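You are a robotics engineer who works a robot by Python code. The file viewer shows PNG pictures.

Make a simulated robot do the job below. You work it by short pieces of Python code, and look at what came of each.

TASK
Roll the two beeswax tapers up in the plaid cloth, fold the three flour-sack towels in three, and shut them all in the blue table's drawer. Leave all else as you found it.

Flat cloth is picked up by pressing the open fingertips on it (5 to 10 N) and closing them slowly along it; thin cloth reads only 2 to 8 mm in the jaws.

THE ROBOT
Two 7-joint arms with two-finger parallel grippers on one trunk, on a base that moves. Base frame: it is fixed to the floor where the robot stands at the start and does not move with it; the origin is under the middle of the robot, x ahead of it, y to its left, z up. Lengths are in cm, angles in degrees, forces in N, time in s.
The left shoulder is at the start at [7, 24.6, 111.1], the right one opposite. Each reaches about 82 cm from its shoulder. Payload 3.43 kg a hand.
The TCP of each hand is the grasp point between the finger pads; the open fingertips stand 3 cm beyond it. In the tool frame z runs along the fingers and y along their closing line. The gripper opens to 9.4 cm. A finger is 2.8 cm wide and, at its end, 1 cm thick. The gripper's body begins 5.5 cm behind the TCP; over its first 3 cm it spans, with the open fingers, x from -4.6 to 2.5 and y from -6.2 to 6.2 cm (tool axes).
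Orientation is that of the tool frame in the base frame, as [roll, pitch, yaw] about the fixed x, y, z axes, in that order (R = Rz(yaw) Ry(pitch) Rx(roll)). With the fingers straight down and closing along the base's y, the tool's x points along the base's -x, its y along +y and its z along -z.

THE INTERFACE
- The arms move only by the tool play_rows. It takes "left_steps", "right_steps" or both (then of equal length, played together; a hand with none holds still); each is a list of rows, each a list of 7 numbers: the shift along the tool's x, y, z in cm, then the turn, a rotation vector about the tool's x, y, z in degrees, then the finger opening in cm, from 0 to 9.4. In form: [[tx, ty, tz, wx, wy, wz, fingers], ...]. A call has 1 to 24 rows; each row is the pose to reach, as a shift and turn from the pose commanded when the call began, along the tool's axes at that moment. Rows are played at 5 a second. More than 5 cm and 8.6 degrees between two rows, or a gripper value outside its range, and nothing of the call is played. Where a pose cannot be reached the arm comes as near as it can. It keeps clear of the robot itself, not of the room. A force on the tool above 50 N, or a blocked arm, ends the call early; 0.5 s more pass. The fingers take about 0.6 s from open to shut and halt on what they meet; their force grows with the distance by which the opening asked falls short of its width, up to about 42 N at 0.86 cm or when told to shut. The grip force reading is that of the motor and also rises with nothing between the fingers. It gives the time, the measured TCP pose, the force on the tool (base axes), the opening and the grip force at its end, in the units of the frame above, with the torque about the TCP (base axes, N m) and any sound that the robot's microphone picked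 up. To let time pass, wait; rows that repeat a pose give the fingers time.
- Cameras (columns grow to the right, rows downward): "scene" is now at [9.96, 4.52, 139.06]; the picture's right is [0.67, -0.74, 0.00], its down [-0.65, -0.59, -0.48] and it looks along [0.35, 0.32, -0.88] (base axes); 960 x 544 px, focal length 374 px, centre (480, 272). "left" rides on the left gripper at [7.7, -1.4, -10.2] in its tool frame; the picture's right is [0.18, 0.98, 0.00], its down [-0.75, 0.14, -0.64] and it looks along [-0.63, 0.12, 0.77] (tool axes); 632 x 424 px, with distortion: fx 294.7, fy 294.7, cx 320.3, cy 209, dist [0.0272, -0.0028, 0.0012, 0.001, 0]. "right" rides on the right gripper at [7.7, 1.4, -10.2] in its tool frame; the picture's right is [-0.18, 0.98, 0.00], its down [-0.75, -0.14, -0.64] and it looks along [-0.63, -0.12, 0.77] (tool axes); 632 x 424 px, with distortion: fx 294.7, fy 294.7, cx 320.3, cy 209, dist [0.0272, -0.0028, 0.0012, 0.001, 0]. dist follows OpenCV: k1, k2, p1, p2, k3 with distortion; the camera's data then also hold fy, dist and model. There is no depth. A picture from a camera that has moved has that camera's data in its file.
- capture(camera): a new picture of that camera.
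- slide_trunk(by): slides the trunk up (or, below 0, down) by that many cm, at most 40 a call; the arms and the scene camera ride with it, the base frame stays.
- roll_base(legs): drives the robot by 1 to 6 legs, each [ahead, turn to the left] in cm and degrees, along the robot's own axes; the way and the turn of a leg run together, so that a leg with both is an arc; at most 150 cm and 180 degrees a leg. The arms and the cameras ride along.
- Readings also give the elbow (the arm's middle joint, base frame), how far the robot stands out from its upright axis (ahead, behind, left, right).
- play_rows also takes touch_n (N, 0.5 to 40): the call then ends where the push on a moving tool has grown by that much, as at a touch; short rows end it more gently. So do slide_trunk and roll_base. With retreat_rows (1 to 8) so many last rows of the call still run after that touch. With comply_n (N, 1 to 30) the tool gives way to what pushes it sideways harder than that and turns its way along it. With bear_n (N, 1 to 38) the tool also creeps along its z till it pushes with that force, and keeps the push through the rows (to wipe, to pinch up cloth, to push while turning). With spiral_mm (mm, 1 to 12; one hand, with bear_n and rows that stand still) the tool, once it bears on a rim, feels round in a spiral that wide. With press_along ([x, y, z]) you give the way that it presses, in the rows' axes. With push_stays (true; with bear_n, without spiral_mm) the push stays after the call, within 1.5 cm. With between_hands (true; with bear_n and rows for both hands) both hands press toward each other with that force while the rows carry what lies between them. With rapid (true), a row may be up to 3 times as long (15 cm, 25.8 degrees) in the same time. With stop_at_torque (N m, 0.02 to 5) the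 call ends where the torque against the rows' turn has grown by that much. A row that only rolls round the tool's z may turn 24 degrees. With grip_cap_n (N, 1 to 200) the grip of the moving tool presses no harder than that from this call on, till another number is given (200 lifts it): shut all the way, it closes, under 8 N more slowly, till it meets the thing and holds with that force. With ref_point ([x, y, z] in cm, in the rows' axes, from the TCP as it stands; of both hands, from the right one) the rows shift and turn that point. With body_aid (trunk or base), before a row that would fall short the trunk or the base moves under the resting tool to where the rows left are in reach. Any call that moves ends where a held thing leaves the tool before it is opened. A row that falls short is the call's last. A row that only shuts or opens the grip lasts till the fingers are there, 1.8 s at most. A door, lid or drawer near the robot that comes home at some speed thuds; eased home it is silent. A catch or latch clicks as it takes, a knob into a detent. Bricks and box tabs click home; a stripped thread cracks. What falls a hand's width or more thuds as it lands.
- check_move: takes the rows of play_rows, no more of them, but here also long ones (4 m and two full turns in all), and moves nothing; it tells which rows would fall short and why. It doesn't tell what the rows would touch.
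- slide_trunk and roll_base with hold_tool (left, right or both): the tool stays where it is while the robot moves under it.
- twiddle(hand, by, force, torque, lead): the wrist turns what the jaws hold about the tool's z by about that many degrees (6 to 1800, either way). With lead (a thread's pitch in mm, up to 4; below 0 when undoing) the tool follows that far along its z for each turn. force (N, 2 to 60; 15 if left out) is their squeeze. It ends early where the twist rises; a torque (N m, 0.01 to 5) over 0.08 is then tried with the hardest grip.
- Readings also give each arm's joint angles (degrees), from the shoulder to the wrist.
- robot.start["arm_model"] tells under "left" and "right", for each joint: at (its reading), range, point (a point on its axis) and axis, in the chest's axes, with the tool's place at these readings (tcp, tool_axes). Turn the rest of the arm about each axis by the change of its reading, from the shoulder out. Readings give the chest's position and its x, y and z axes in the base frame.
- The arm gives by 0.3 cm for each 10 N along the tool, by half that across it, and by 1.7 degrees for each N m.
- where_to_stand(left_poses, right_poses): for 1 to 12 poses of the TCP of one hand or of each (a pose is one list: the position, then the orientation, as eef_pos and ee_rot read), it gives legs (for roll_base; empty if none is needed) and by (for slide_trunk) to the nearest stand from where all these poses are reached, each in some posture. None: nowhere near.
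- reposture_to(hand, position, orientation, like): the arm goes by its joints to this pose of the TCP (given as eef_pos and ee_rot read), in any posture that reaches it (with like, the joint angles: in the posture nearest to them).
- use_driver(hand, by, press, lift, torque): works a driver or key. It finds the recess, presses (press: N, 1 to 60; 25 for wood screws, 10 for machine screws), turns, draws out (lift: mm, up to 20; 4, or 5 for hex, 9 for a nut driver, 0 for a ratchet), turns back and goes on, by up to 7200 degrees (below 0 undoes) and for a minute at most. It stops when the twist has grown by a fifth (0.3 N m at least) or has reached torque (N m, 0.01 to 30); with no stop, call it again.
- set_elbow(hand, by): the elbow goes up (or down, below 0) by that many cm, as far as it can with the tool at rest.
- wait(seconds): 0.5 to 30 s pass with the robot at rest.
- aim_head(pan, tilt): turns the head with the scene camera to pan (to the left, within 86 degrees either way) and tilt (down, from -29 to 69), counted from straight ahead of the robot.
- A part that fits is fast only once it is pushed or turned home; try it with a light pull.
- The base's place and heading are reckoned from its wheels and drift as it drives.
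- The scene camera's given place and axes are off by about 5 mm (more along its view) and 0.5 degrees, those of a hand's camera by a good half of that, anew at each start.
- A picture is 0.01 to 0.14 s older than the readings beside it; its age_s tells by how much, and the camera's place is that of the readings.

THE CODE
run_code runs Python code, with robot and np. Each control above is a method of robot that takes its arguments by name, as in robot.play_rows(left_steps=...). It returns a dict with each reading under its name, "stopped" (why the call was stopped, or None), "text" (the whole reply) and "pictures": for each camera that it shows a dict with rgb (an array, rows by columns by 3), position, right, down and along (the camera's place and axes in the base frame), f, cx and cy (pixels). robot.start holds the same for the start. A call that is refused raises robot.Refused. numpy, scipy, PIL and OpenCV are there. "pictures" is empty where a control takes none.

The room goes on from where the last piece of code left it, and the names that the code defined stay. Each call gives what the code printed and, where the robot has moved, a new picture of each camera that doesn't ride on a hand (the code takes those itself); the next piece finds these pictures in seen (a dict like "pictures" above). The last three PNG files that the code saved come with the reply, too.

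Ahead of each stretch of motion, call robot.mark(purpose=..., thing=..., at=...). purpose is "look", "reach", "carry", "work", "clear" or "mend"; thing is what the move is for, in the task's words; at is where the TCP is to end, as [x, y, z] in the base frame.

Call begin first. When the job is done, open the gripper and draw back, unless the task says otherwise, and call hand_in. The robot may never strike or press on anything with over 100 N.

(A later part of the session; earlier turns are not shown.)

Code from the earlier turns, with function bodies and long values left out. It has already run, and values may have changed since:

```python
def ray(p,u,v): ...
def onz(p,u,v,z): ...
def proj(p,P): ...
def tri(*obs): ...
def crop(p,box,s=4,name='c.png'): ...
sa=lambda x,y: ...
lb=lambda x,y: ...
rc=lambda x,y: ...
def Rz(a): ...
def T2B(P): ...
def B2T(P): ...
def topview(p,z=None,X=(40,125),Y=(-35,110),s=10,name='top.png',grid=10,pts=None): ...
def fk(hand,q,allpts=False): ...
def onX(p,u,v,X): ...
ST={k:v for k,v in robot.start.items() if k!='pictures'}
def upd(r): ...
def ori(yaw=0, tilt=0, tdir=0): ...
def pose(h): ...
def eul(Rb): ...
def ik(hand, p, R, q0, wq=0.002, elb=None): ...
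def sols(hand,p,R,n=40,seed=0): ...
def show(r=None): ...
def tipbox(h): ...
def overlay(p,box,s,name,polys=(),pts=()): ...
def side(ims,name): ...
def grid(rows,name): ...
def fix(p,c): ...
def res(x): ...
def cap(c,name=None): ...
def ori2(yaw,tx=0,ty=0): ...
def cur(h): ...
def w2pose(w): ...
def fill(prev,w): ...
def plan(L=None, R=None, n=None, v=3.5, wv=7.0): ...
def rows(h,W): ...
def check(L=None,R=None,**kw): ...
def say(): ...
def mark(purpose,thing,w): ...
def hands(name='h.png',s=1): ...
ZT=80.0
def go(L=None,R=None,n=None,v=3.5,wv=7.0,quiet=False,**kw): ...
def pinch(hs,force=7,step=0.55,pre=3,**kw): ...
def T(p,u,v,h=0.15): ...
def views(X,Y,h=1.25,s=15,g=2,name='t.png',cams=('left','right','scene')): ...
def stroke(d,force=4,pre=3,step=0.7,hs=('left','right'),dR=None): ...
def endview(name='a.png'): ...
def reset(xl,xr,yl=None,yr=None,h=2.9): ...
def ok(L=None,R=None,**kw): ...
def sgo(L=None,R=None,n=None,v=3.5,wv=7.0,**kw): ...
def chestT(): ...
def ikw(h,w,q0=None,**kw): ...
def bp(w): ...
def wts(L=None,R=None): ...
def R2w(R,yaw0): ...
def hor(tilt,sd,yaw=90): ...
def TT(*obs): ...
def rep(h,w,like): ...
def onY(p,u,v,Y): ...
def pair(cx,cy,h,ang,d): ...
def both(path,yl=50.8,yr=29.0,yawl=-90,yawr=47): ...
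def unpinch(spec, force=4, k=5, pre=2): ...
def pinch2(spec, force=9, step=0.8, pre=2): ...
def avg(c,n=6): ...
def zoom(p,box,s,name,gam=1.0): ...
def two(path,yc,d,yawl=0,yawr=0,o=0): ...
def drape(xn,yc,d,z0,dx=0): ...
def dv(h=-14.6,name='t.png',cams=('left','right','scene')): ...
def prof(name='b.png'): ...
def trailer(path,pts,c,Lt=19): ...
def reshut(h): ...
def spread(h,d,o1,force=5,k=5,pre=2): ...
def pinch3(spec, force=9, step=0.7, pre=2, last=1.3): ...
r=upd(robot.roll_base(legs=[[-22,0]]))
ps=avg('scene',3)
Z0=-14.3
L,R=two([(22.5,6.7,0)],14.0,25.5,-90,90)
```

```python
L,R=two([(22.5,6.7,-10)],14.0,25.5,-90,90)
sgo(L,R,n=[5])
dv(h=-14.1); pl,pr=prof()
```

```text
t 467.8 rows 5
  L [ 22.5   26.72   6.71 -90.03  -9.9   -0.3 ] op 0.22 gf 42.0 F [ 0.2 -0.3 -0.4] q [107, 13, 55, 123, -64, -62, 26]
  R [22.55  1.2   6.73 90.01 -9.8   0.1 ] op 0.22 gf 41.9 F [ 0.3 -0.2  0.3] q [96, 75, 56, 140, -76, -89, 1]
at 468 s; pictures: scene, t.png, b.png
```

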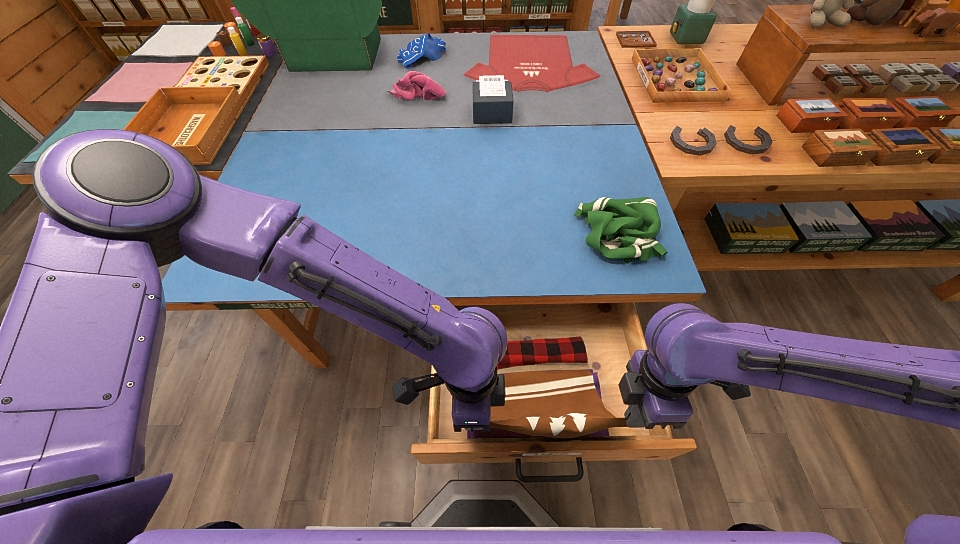

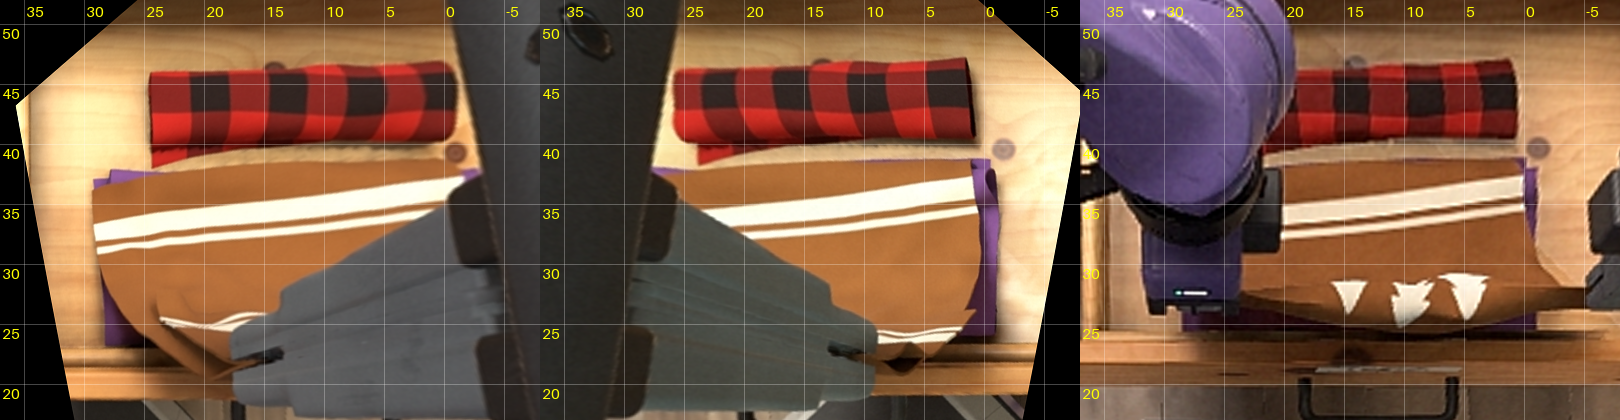

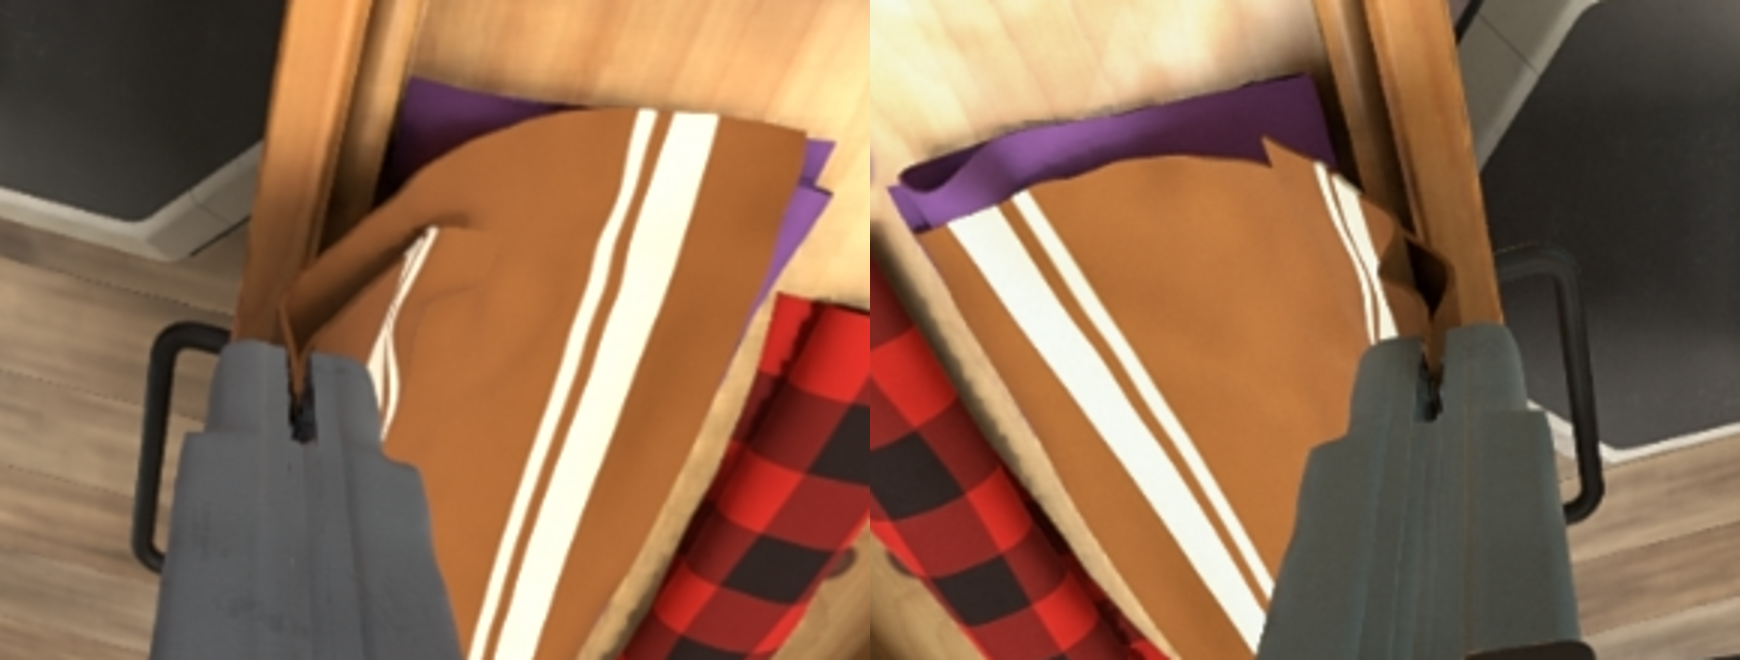

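```python
L,R=two([(23.0,Z0+16.5,-6),(23.5,Z0+12.4,-2),(27.5,Z0+10.3,0),(31.6,Z0+6.6,-4)],14.0,25.5,-90,90)
mark('work','brown flour-sack towel',(36.9,14,Z0+1.3))
sgo(L,R,n=[3,3,4,4])
pl,pr=prof(); hands()
```

```text
t 471.5 rows 14
  L [ 31.61  26.82  -7.76 -89.99  -3.8    0.4 ] op 0.22 gf 42.6 F [ 0.1 -0.7  0. ] q [88, 6, 46, 96, -78, -54, 15]
  R [31.62  1.31 -7.77 90.   -4.    0.1 ] op 0.22 gf 42.2 F [0.1 0.1 0.3] q [79, 54, 56, 111, -94, -64, -9]
at 472 s; pictures: scene, b.png, h.png
```

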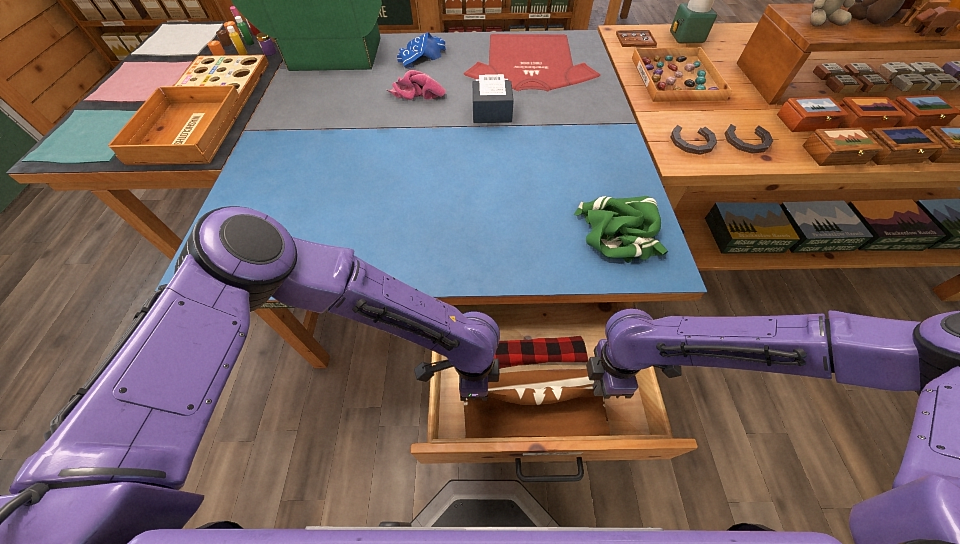

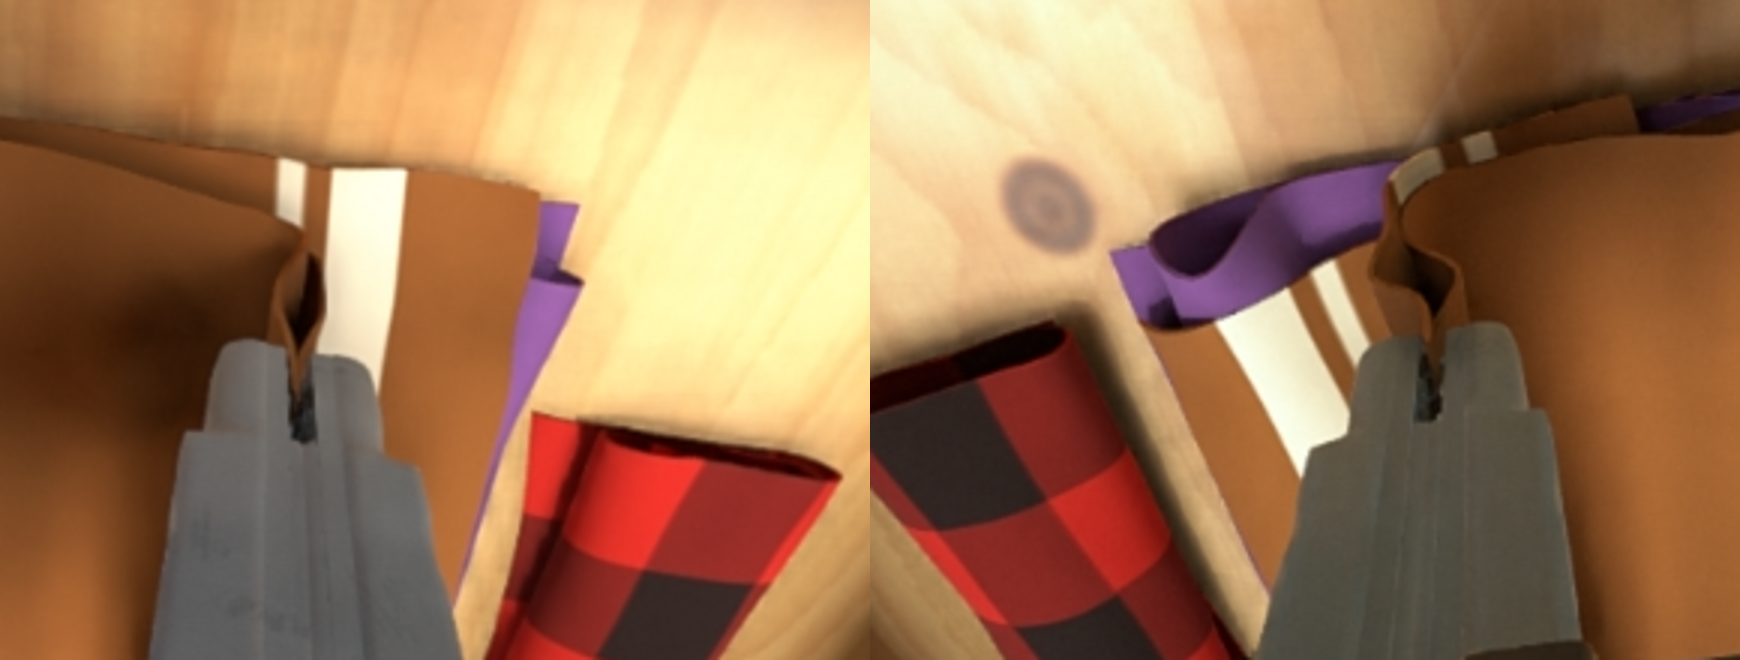

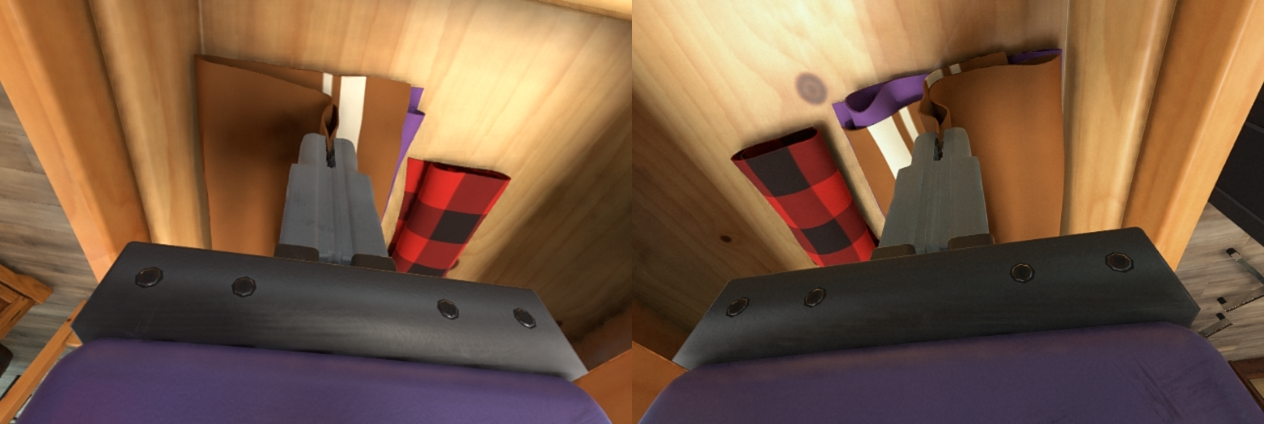

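```python
L,R=two([(35.1,Z0+3.3,-9),(36.9,Z0+1.4,-12)],14.0,25.5,-90,90)
sgo(L,R,n=[4,3])
pl,pr=prof()
mark('clear','brown flour-sack towel',(37,14,Z0+13))
L,R=two([(37.2,Z0+1.9,-12),(38.3,Z0+3.8,-10),(37,Z0+13,-2)],14.0,25.5,-90,90,o=2.2)
sgo(L,R,n=[3,2,5])
dv(h=-13.7); hands()
```

```text
t 473.9 rows 7
  L [ 36.8   26.8  -12.96 -89.91 -12.1   -0.12] op 0.22 gf 42.1 F [-0.9 -0.6 -0.6] q [74, 4, 52, 67, -60, -62, -12]
  R [ 36.85   1.17 -12.91  89.88 -12.2   -0.18] op 0.22 gf 42.0 F [-0.1 -0.8  0.4] q [70, 40, 61, 83, -74, -66, -28]
 t 476.5 rows 10
  L [ 37.04  26.74  -1.26 -90.    -2.1   -0.1 ] op 2.23 gf 0.1 F [-0.4 -0.4 -0.2] q [94, 10, 51, 95, -70, -60, 8]
  R [36.91  1.27 -1.3  90.4  -1.9  -0.11] op 2.2 gf 0.1 F [-0.1 -0.4 -0.3] q [86, 55, 60, 110, -84, -71, -12]
at 476 s; pictures: scene, b.png, t.png, h.png
```

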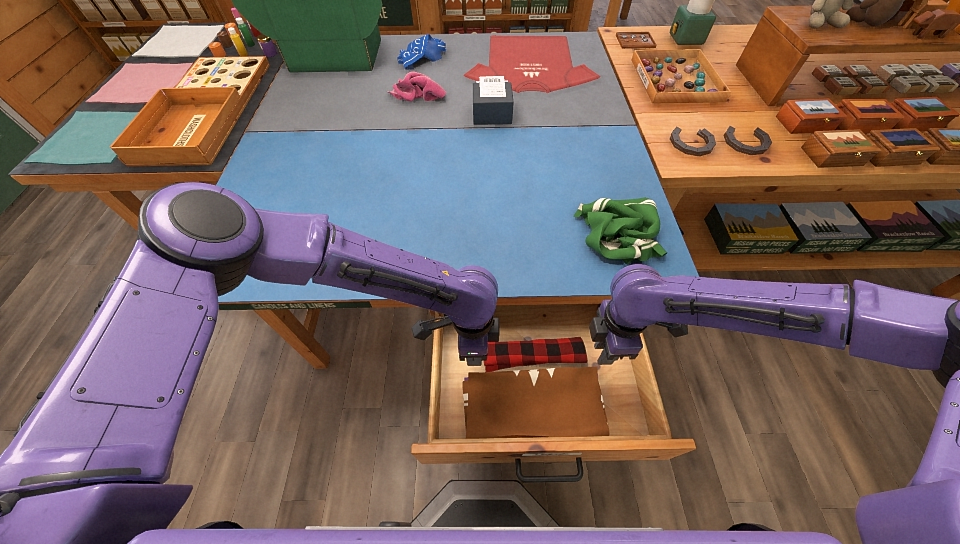

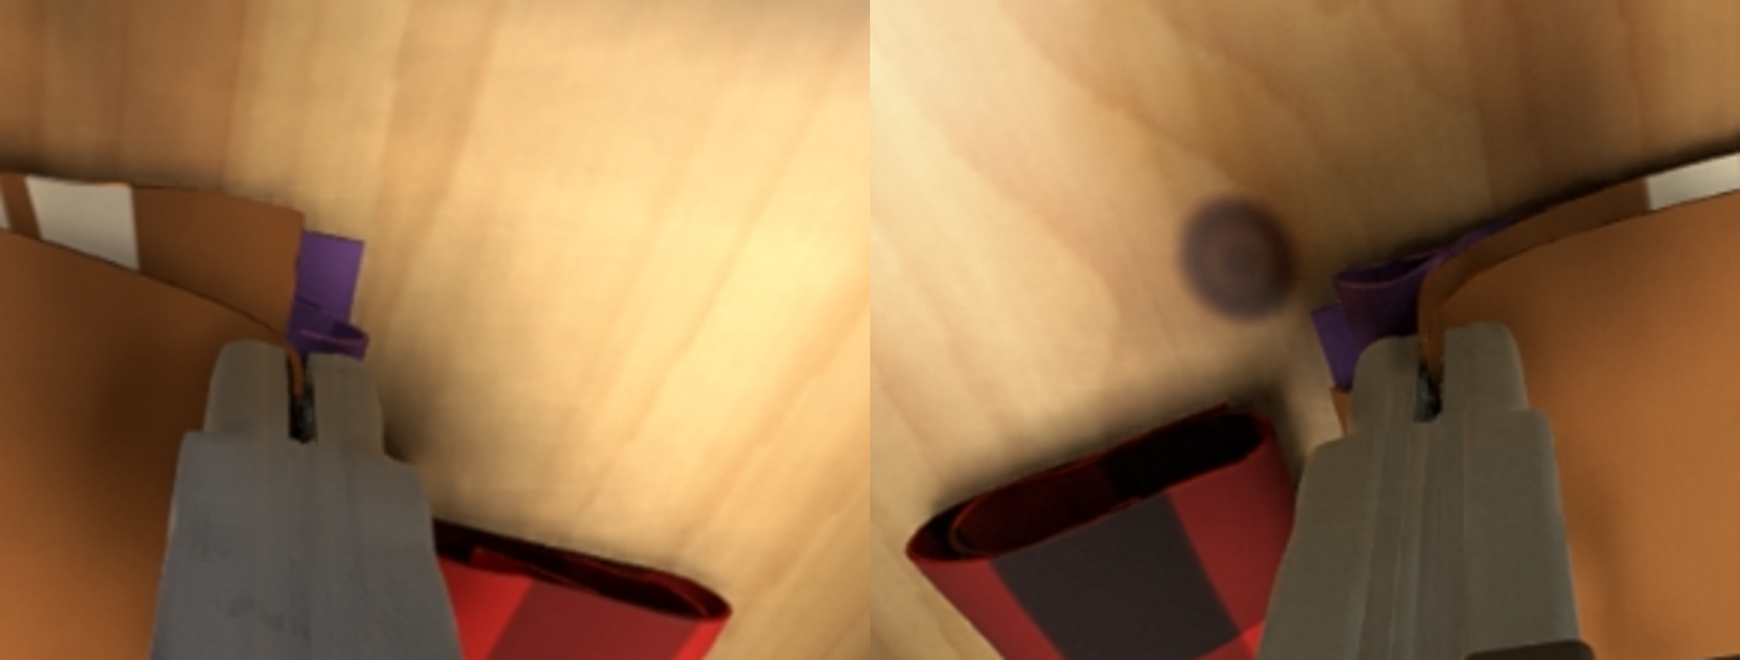

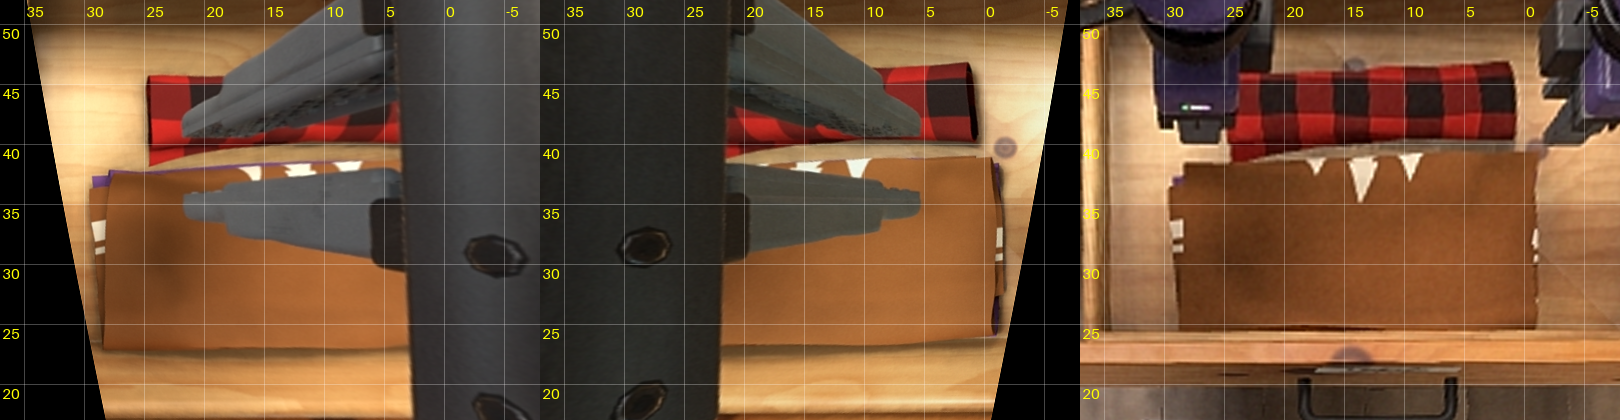

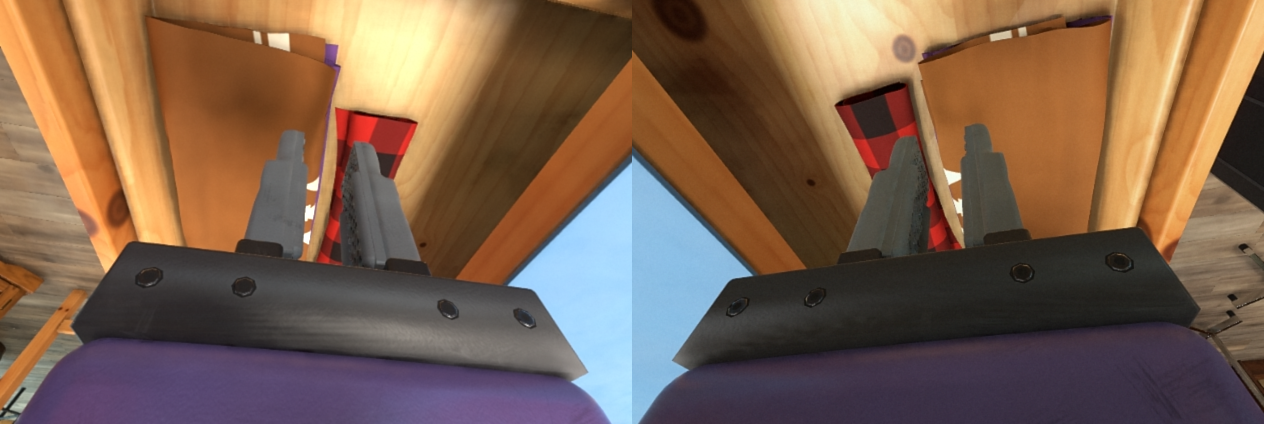

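```python
L=[(37,30,9,-75,0,0,3),(38,46,17,-30,0,0,4.2)]
R=[(38,0,10,70,-2,0,3),(44.5,-9,22,0,-8,0,4.2)]
mark('reach','green flour-sack towel',(66.5,-9,22))
sgo(L,R,n=[4,9])
r=upd(robot.roll_base(legs=[[22,0]])); print(r['stopped'],[l for l in r['text'].split('\n') if 'heading' in l]); say()
psG=avg('scene',4); prG=avg('right',4)
zoom(prG,(130,0,480,230),4,'r.png',0.8); zoom(psG,(570,250,720,370),8,'z.png',0.7)
topview(prG,z=ZT+1.5,X=(54,82),Y=(-24,6),s=34,grid=2,name='a.png');
```

```text
t 479.9 rows 14
  L [ 38.07  45.86  17.05 -30.2   -0.3    0.29] op 4.03 gf 0.0 F [-0.3 -0.4  0. ] q [136, 46, 36, 122, -51, -71, 47]
  R [44.53 -9.11 21.98 -0.21 -8.2   0.23] op 4.28 gf 0.0 F [-0.5 -0.   0. ] q [121, 59, 55, 95, -37, -107, 63]
None ['robot x, y, heading: [8.47, 30.18, 19.9]']
  L [ 60.29  46.02  17.13 -29.7   -0.12   0.19] op 4.03 gf 0.1 F [-0.3 -0.5 -0.4] q [136, 46, 36, 123, -51, -71, 47]
  R [67.18 -8.94 22.13  0.39 -8.1   0.04] op 4.28 gf 0.0 F [-0.4 -0.4 -0.2] q [121, 59, 55, 95, -37, -107, 63]
at 482 s; pictures: scene, r.png, z.png, a.png
```

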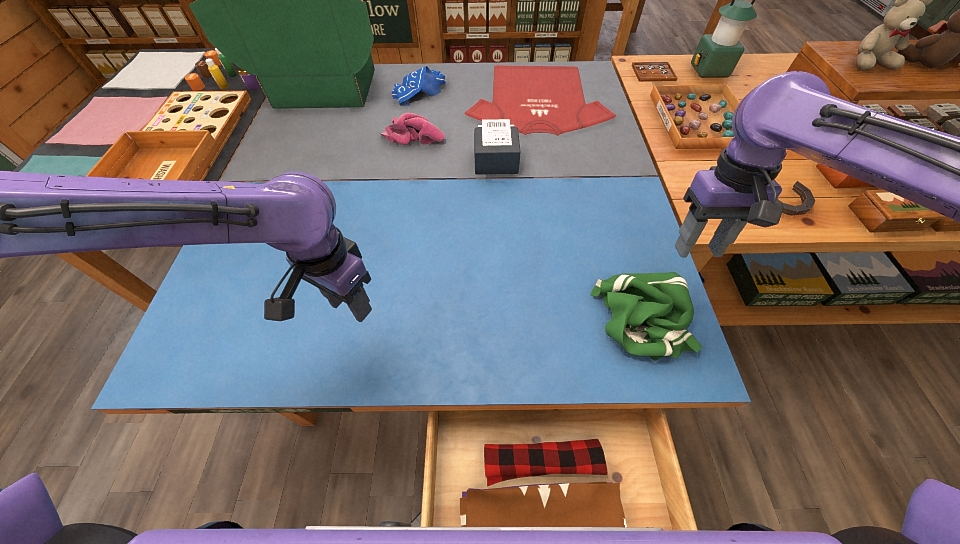

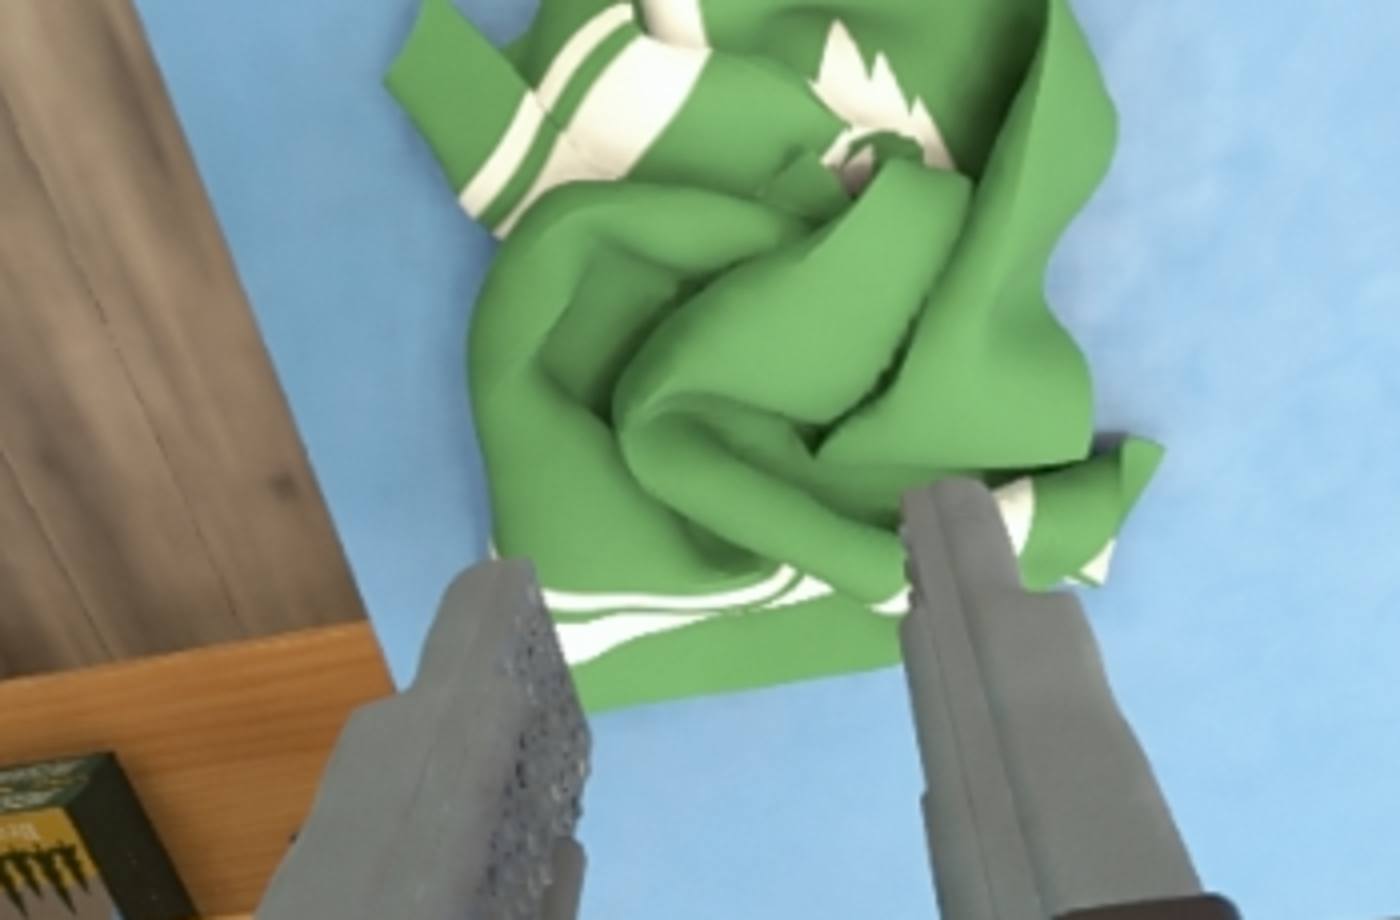

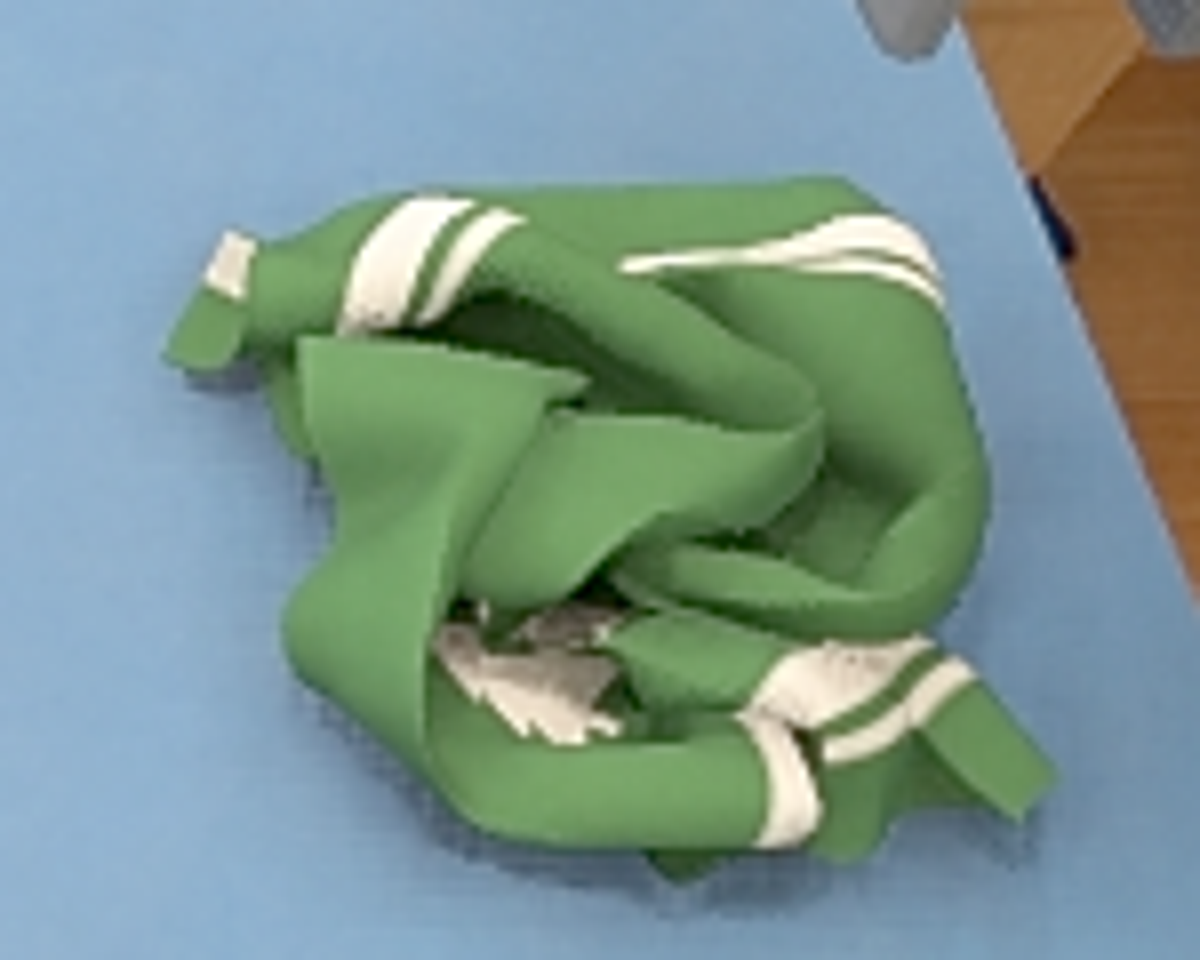

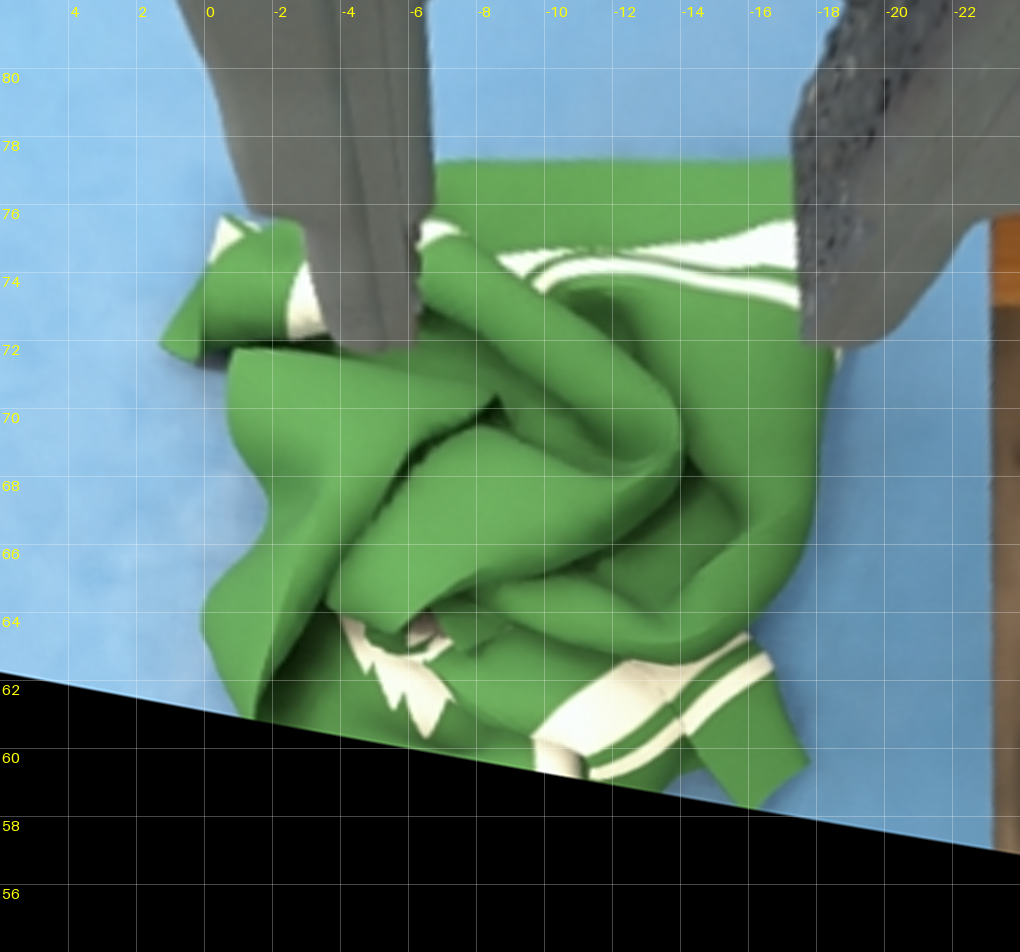

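```python
R=[(73,2.5,8,0,0,0,4.2)]
mark('reach','green flour-sack towel',(73,1,0.4))
sgo(None,R,n=[7])
pr=avg('right',4); ps=avg('scene',2)
zoom(pr,(100,0,400,200),5,'r.png',0.8)
topview(pr,z=ZT+0.3,X=(66,82),Y=(-12,6),s=50,grid=1,name='a.png');
```

```text
t 483.7 rows 7
  L [ 60.55  46.02  17.   -29.7   -0.26   0.15] op 4.03 gf 0.1 F [-0.1 -0.6 -0.5] q [136, 46, 36, 123, -51, -71, 47]
  R [73.21  2.53  7.86  0.1  -0.1  -0.1 ] op 4.28 gf 0.2 F [0.4 0.  0.5] q [101, 39, 56, 87, -58, -76, 64]
at 484 s; pictures: scene, r.png, a.png
```

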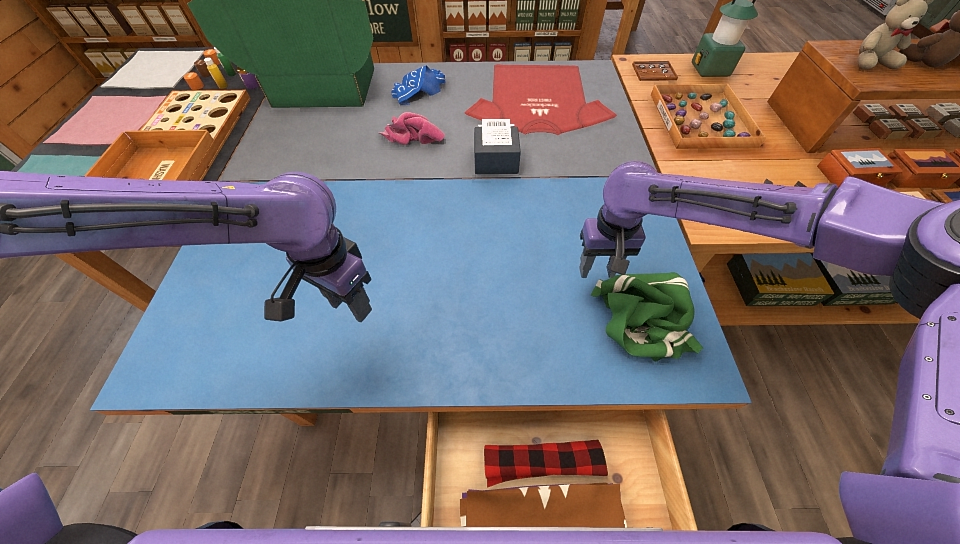

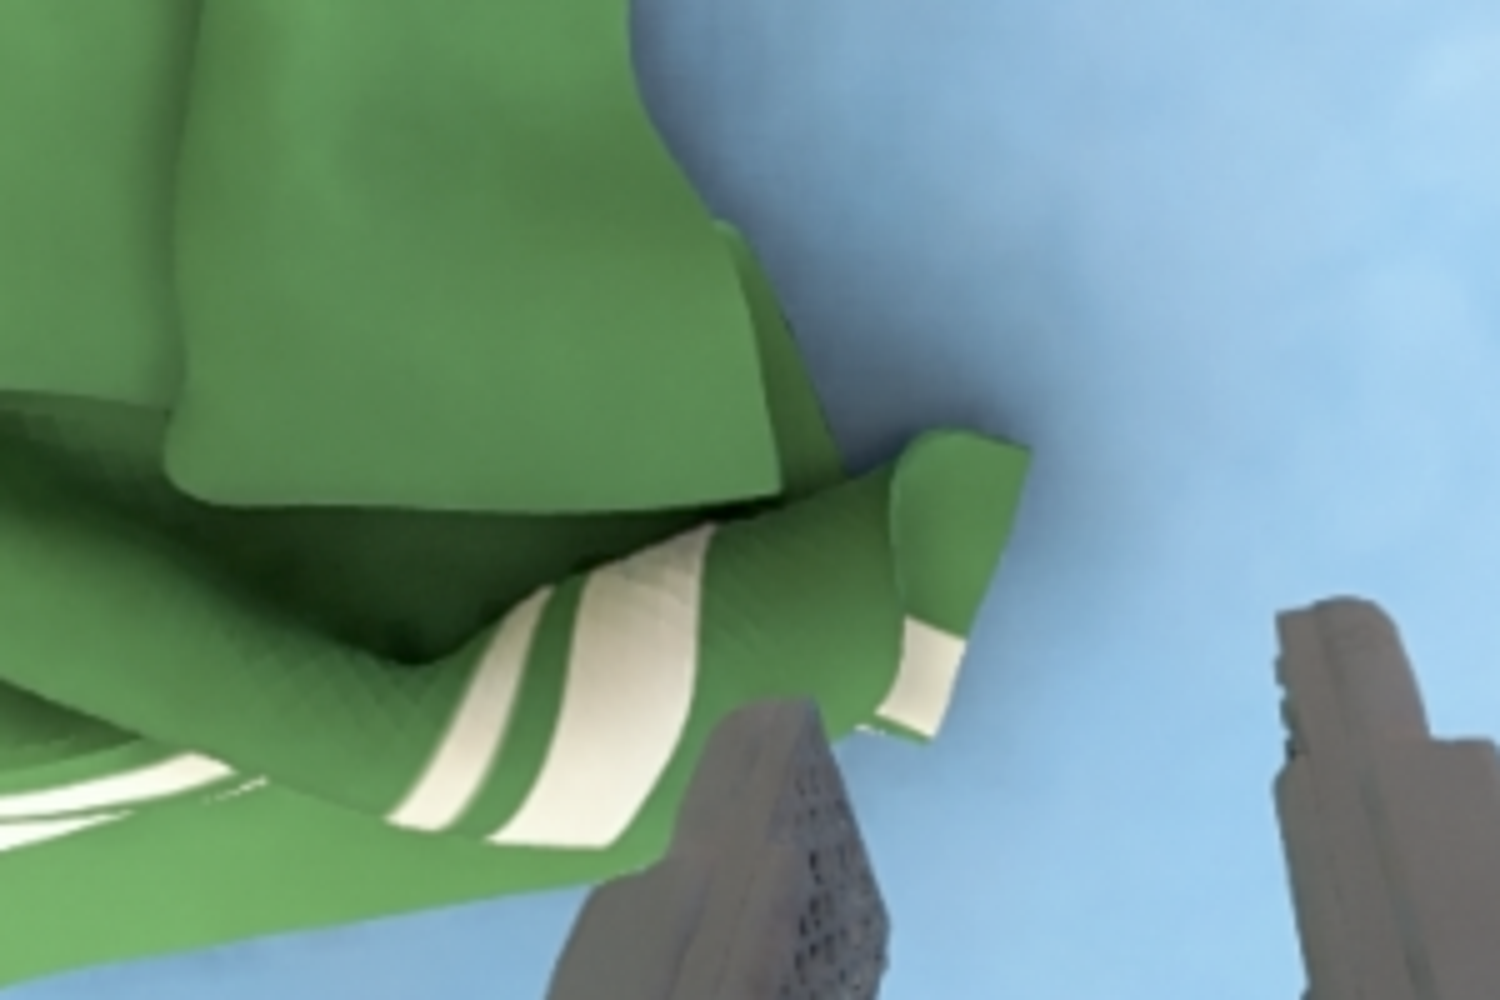

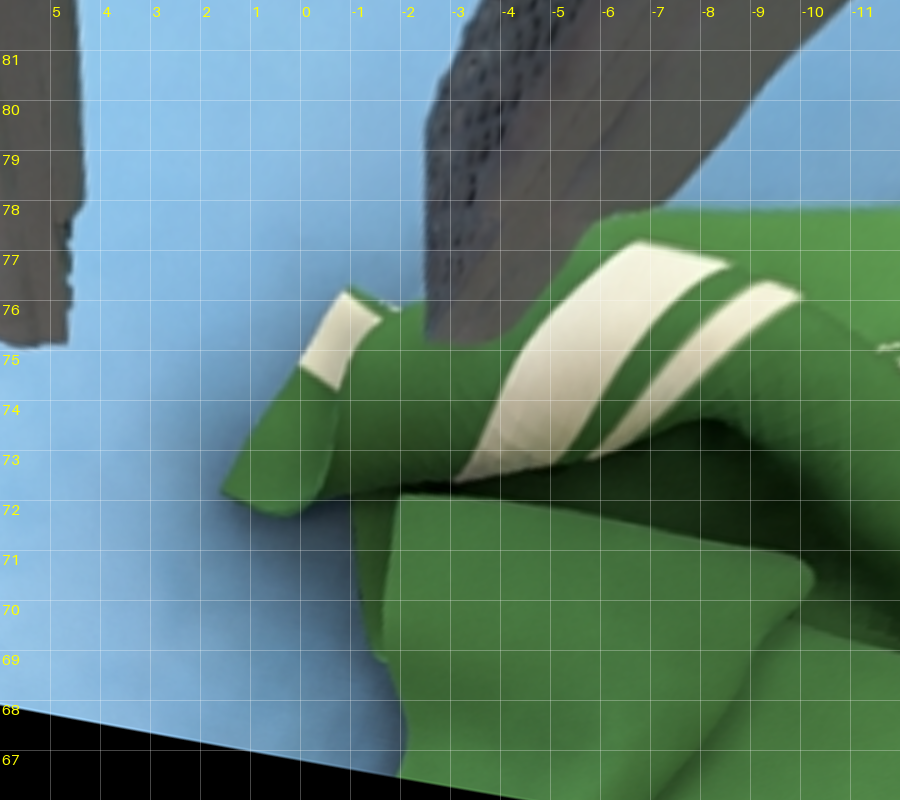

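```python
R=[(73.1,1.4,3.6,45,0,0,4.0),(73.0,1.15,1.6,60,0,0,4.0),(73.0,1.15,0.35,60,0,0,4.0)]
sgo(None,R,n=[7,3,2])
zoom(avg('right',2),(150,20,450,220),4,'a.png',0.8)
pinch3({'right':(0,0)})
zoom(avg('right',2),(150,20,450,220),4,'b.png',0.8)
```

```text
t 486.4 rows 12
  L [ 60.55  46.01  17.   -29.7   -0.26   0.15] op 4.03 gf 0.1 F [-0.5 -0.7 -0.1] q [136, 46, 36, 123, -51, -72, 47]
  R [72.99  1.14  0.43 60.   -0.26  0.15] op 4.0 gf 0.0 F [ 0.5 -0.1  0.8] q [87, 40, 63, 81, -67, -72, 1]
pinch3 None  t 498.6
  L [ 60.45  46.05  17.04 -29.7   -0.26   0.15] op 4.03 gf 0.1 F [-0.6 -0.4  0.3] q [136, 46, 36, 123, -51, -72, 47]
  R [73.02  1.18  0.29 60.   -0.14 -0.04] op 0.53 gf 7.2 F [-0.5 -0.4  9.1] q [87, 39, 63, 81, -67, -72, 1]
at 499 s; pictures: scene, a.png, b.png
```

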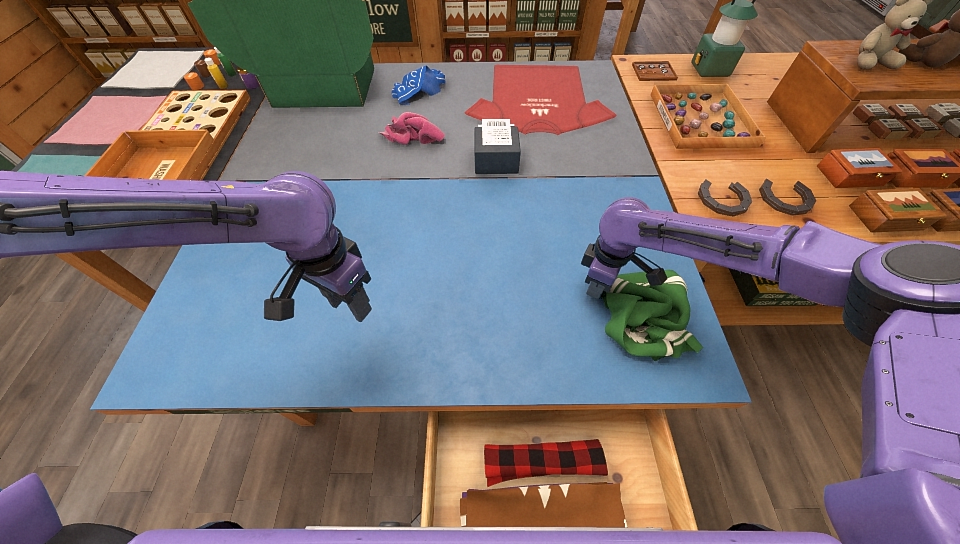

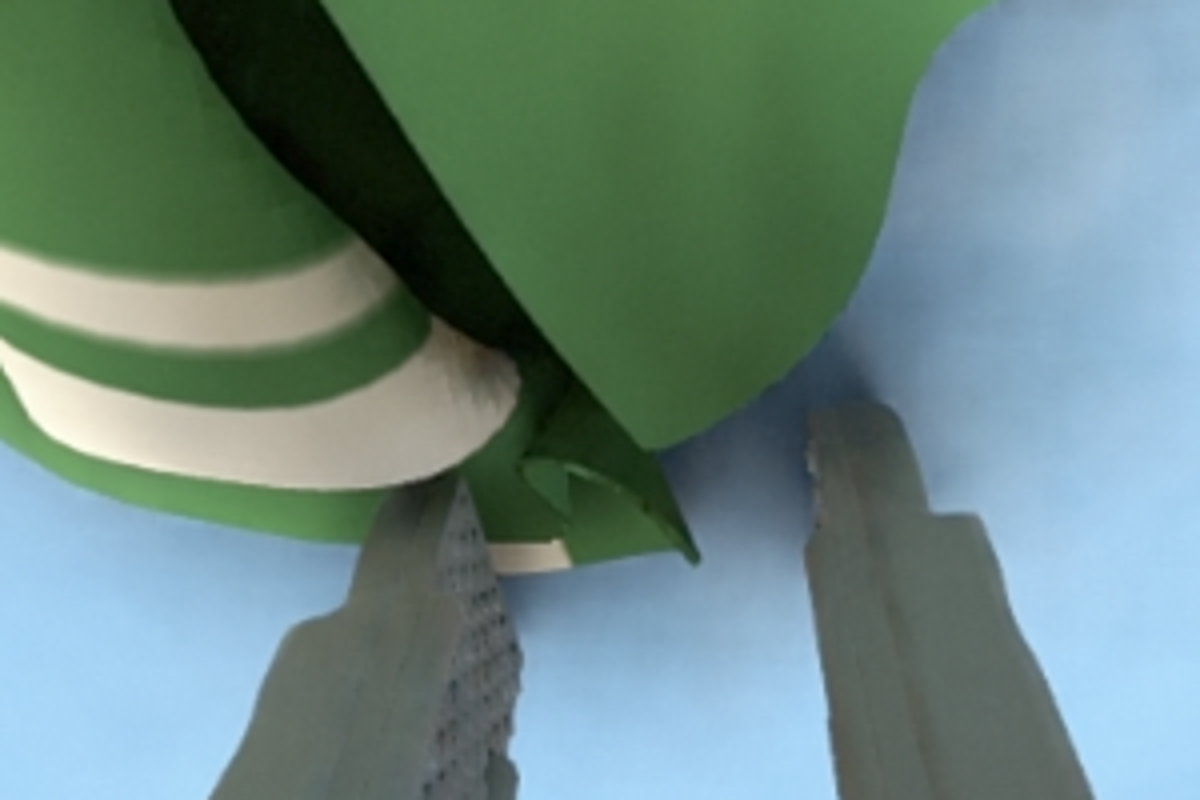

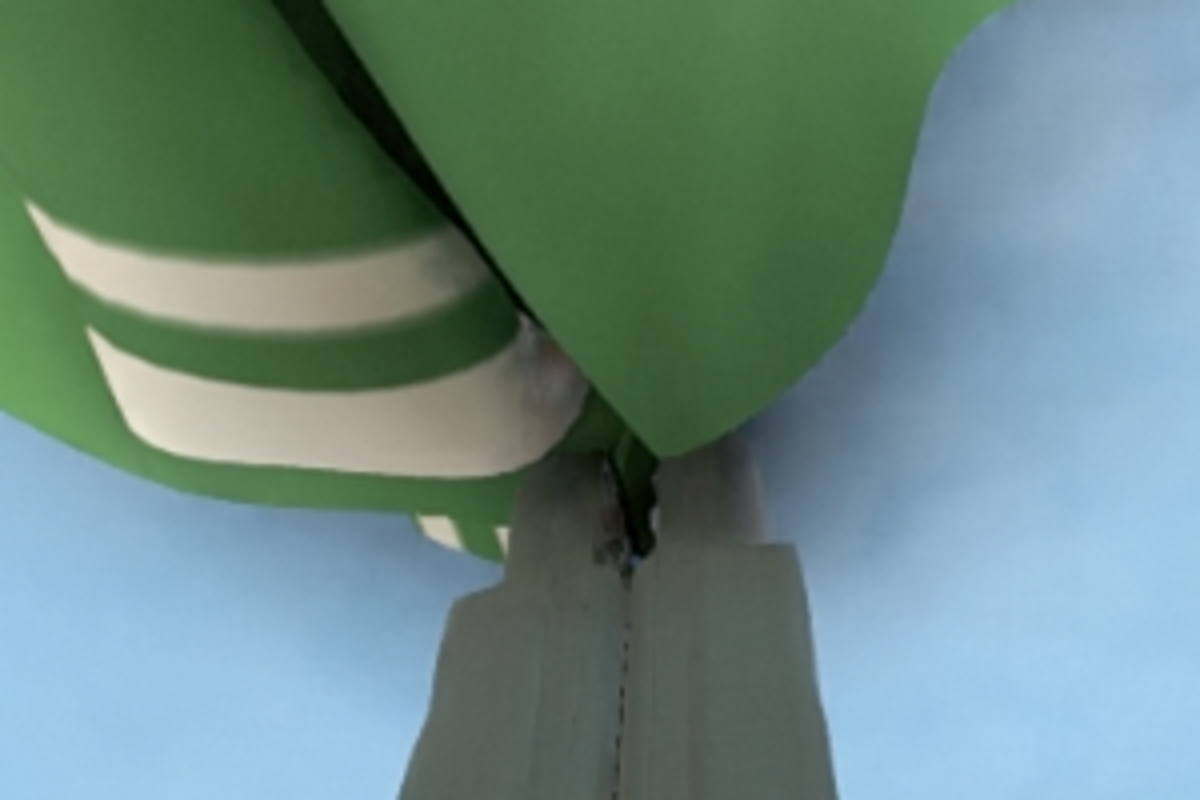

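```python
reshut('right')
mark('carry','green flour-sack towel',(64,39,0.7))
if ST['right_opening']>0.1 and ST['right_gripper_force']>10:
    sgo([(60,52,16,-20,0,0,4.2)],[(71.5,11,3,62,0,0,0)],n=[7])
    zoom(avg('scene',2),(500,230,740,390),5,'z.png',0.7); cap('right','r.png')
```

```text
L [ 60.54  46.02  17.01 -29.7   -0.26   0.15] op 4.03 gf 0.1 F [-0.1  0.   0. ] q [136, 46, 36, 123, -51, -72, 47]
  R [73.1   1.21  0.38 60.   -0.24 -0.21] op 0.28 gf 4.3 F [0.3 0.8 1. ] q [87, 39, 63, 81, -67, -72, 1]
at 505 s; pictures: scene
```

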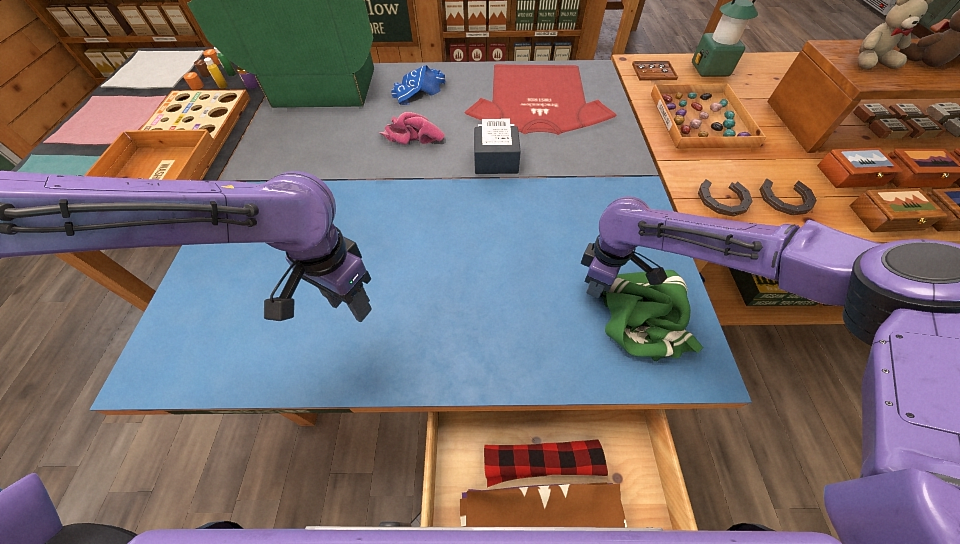

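```python
zoom(avg('right',1),(150,20,450,220),4,'a.png',0.8)
sgo([(60,52,16,-20,0,0,4.2)],[(71.5,11,3,62,0,0,0)],n=[7])
zoom(avg('scene',2),(500,230,740,390),5,'z.png',0.7); cap('right','r.png');
```

```text
t 507.3 rows 7
  L [ 60.01  51.99  15.94 -20.1   -0.28   0.1 ] op 4.03 gf 0.0 F [-0.1 -1.2 -0.3] q [142, 55, 27, 124, -55, -73, 50]
  R [71.39 10.98  2.53 61.9   0.27  0.08] op 0.28 gf 4.9 F [-0.1  0.6  0.7] q [90, 30, 62, 85, -67, -74, 13]
at 507 s; pictures: scene, a.png, z.png, r.png
```

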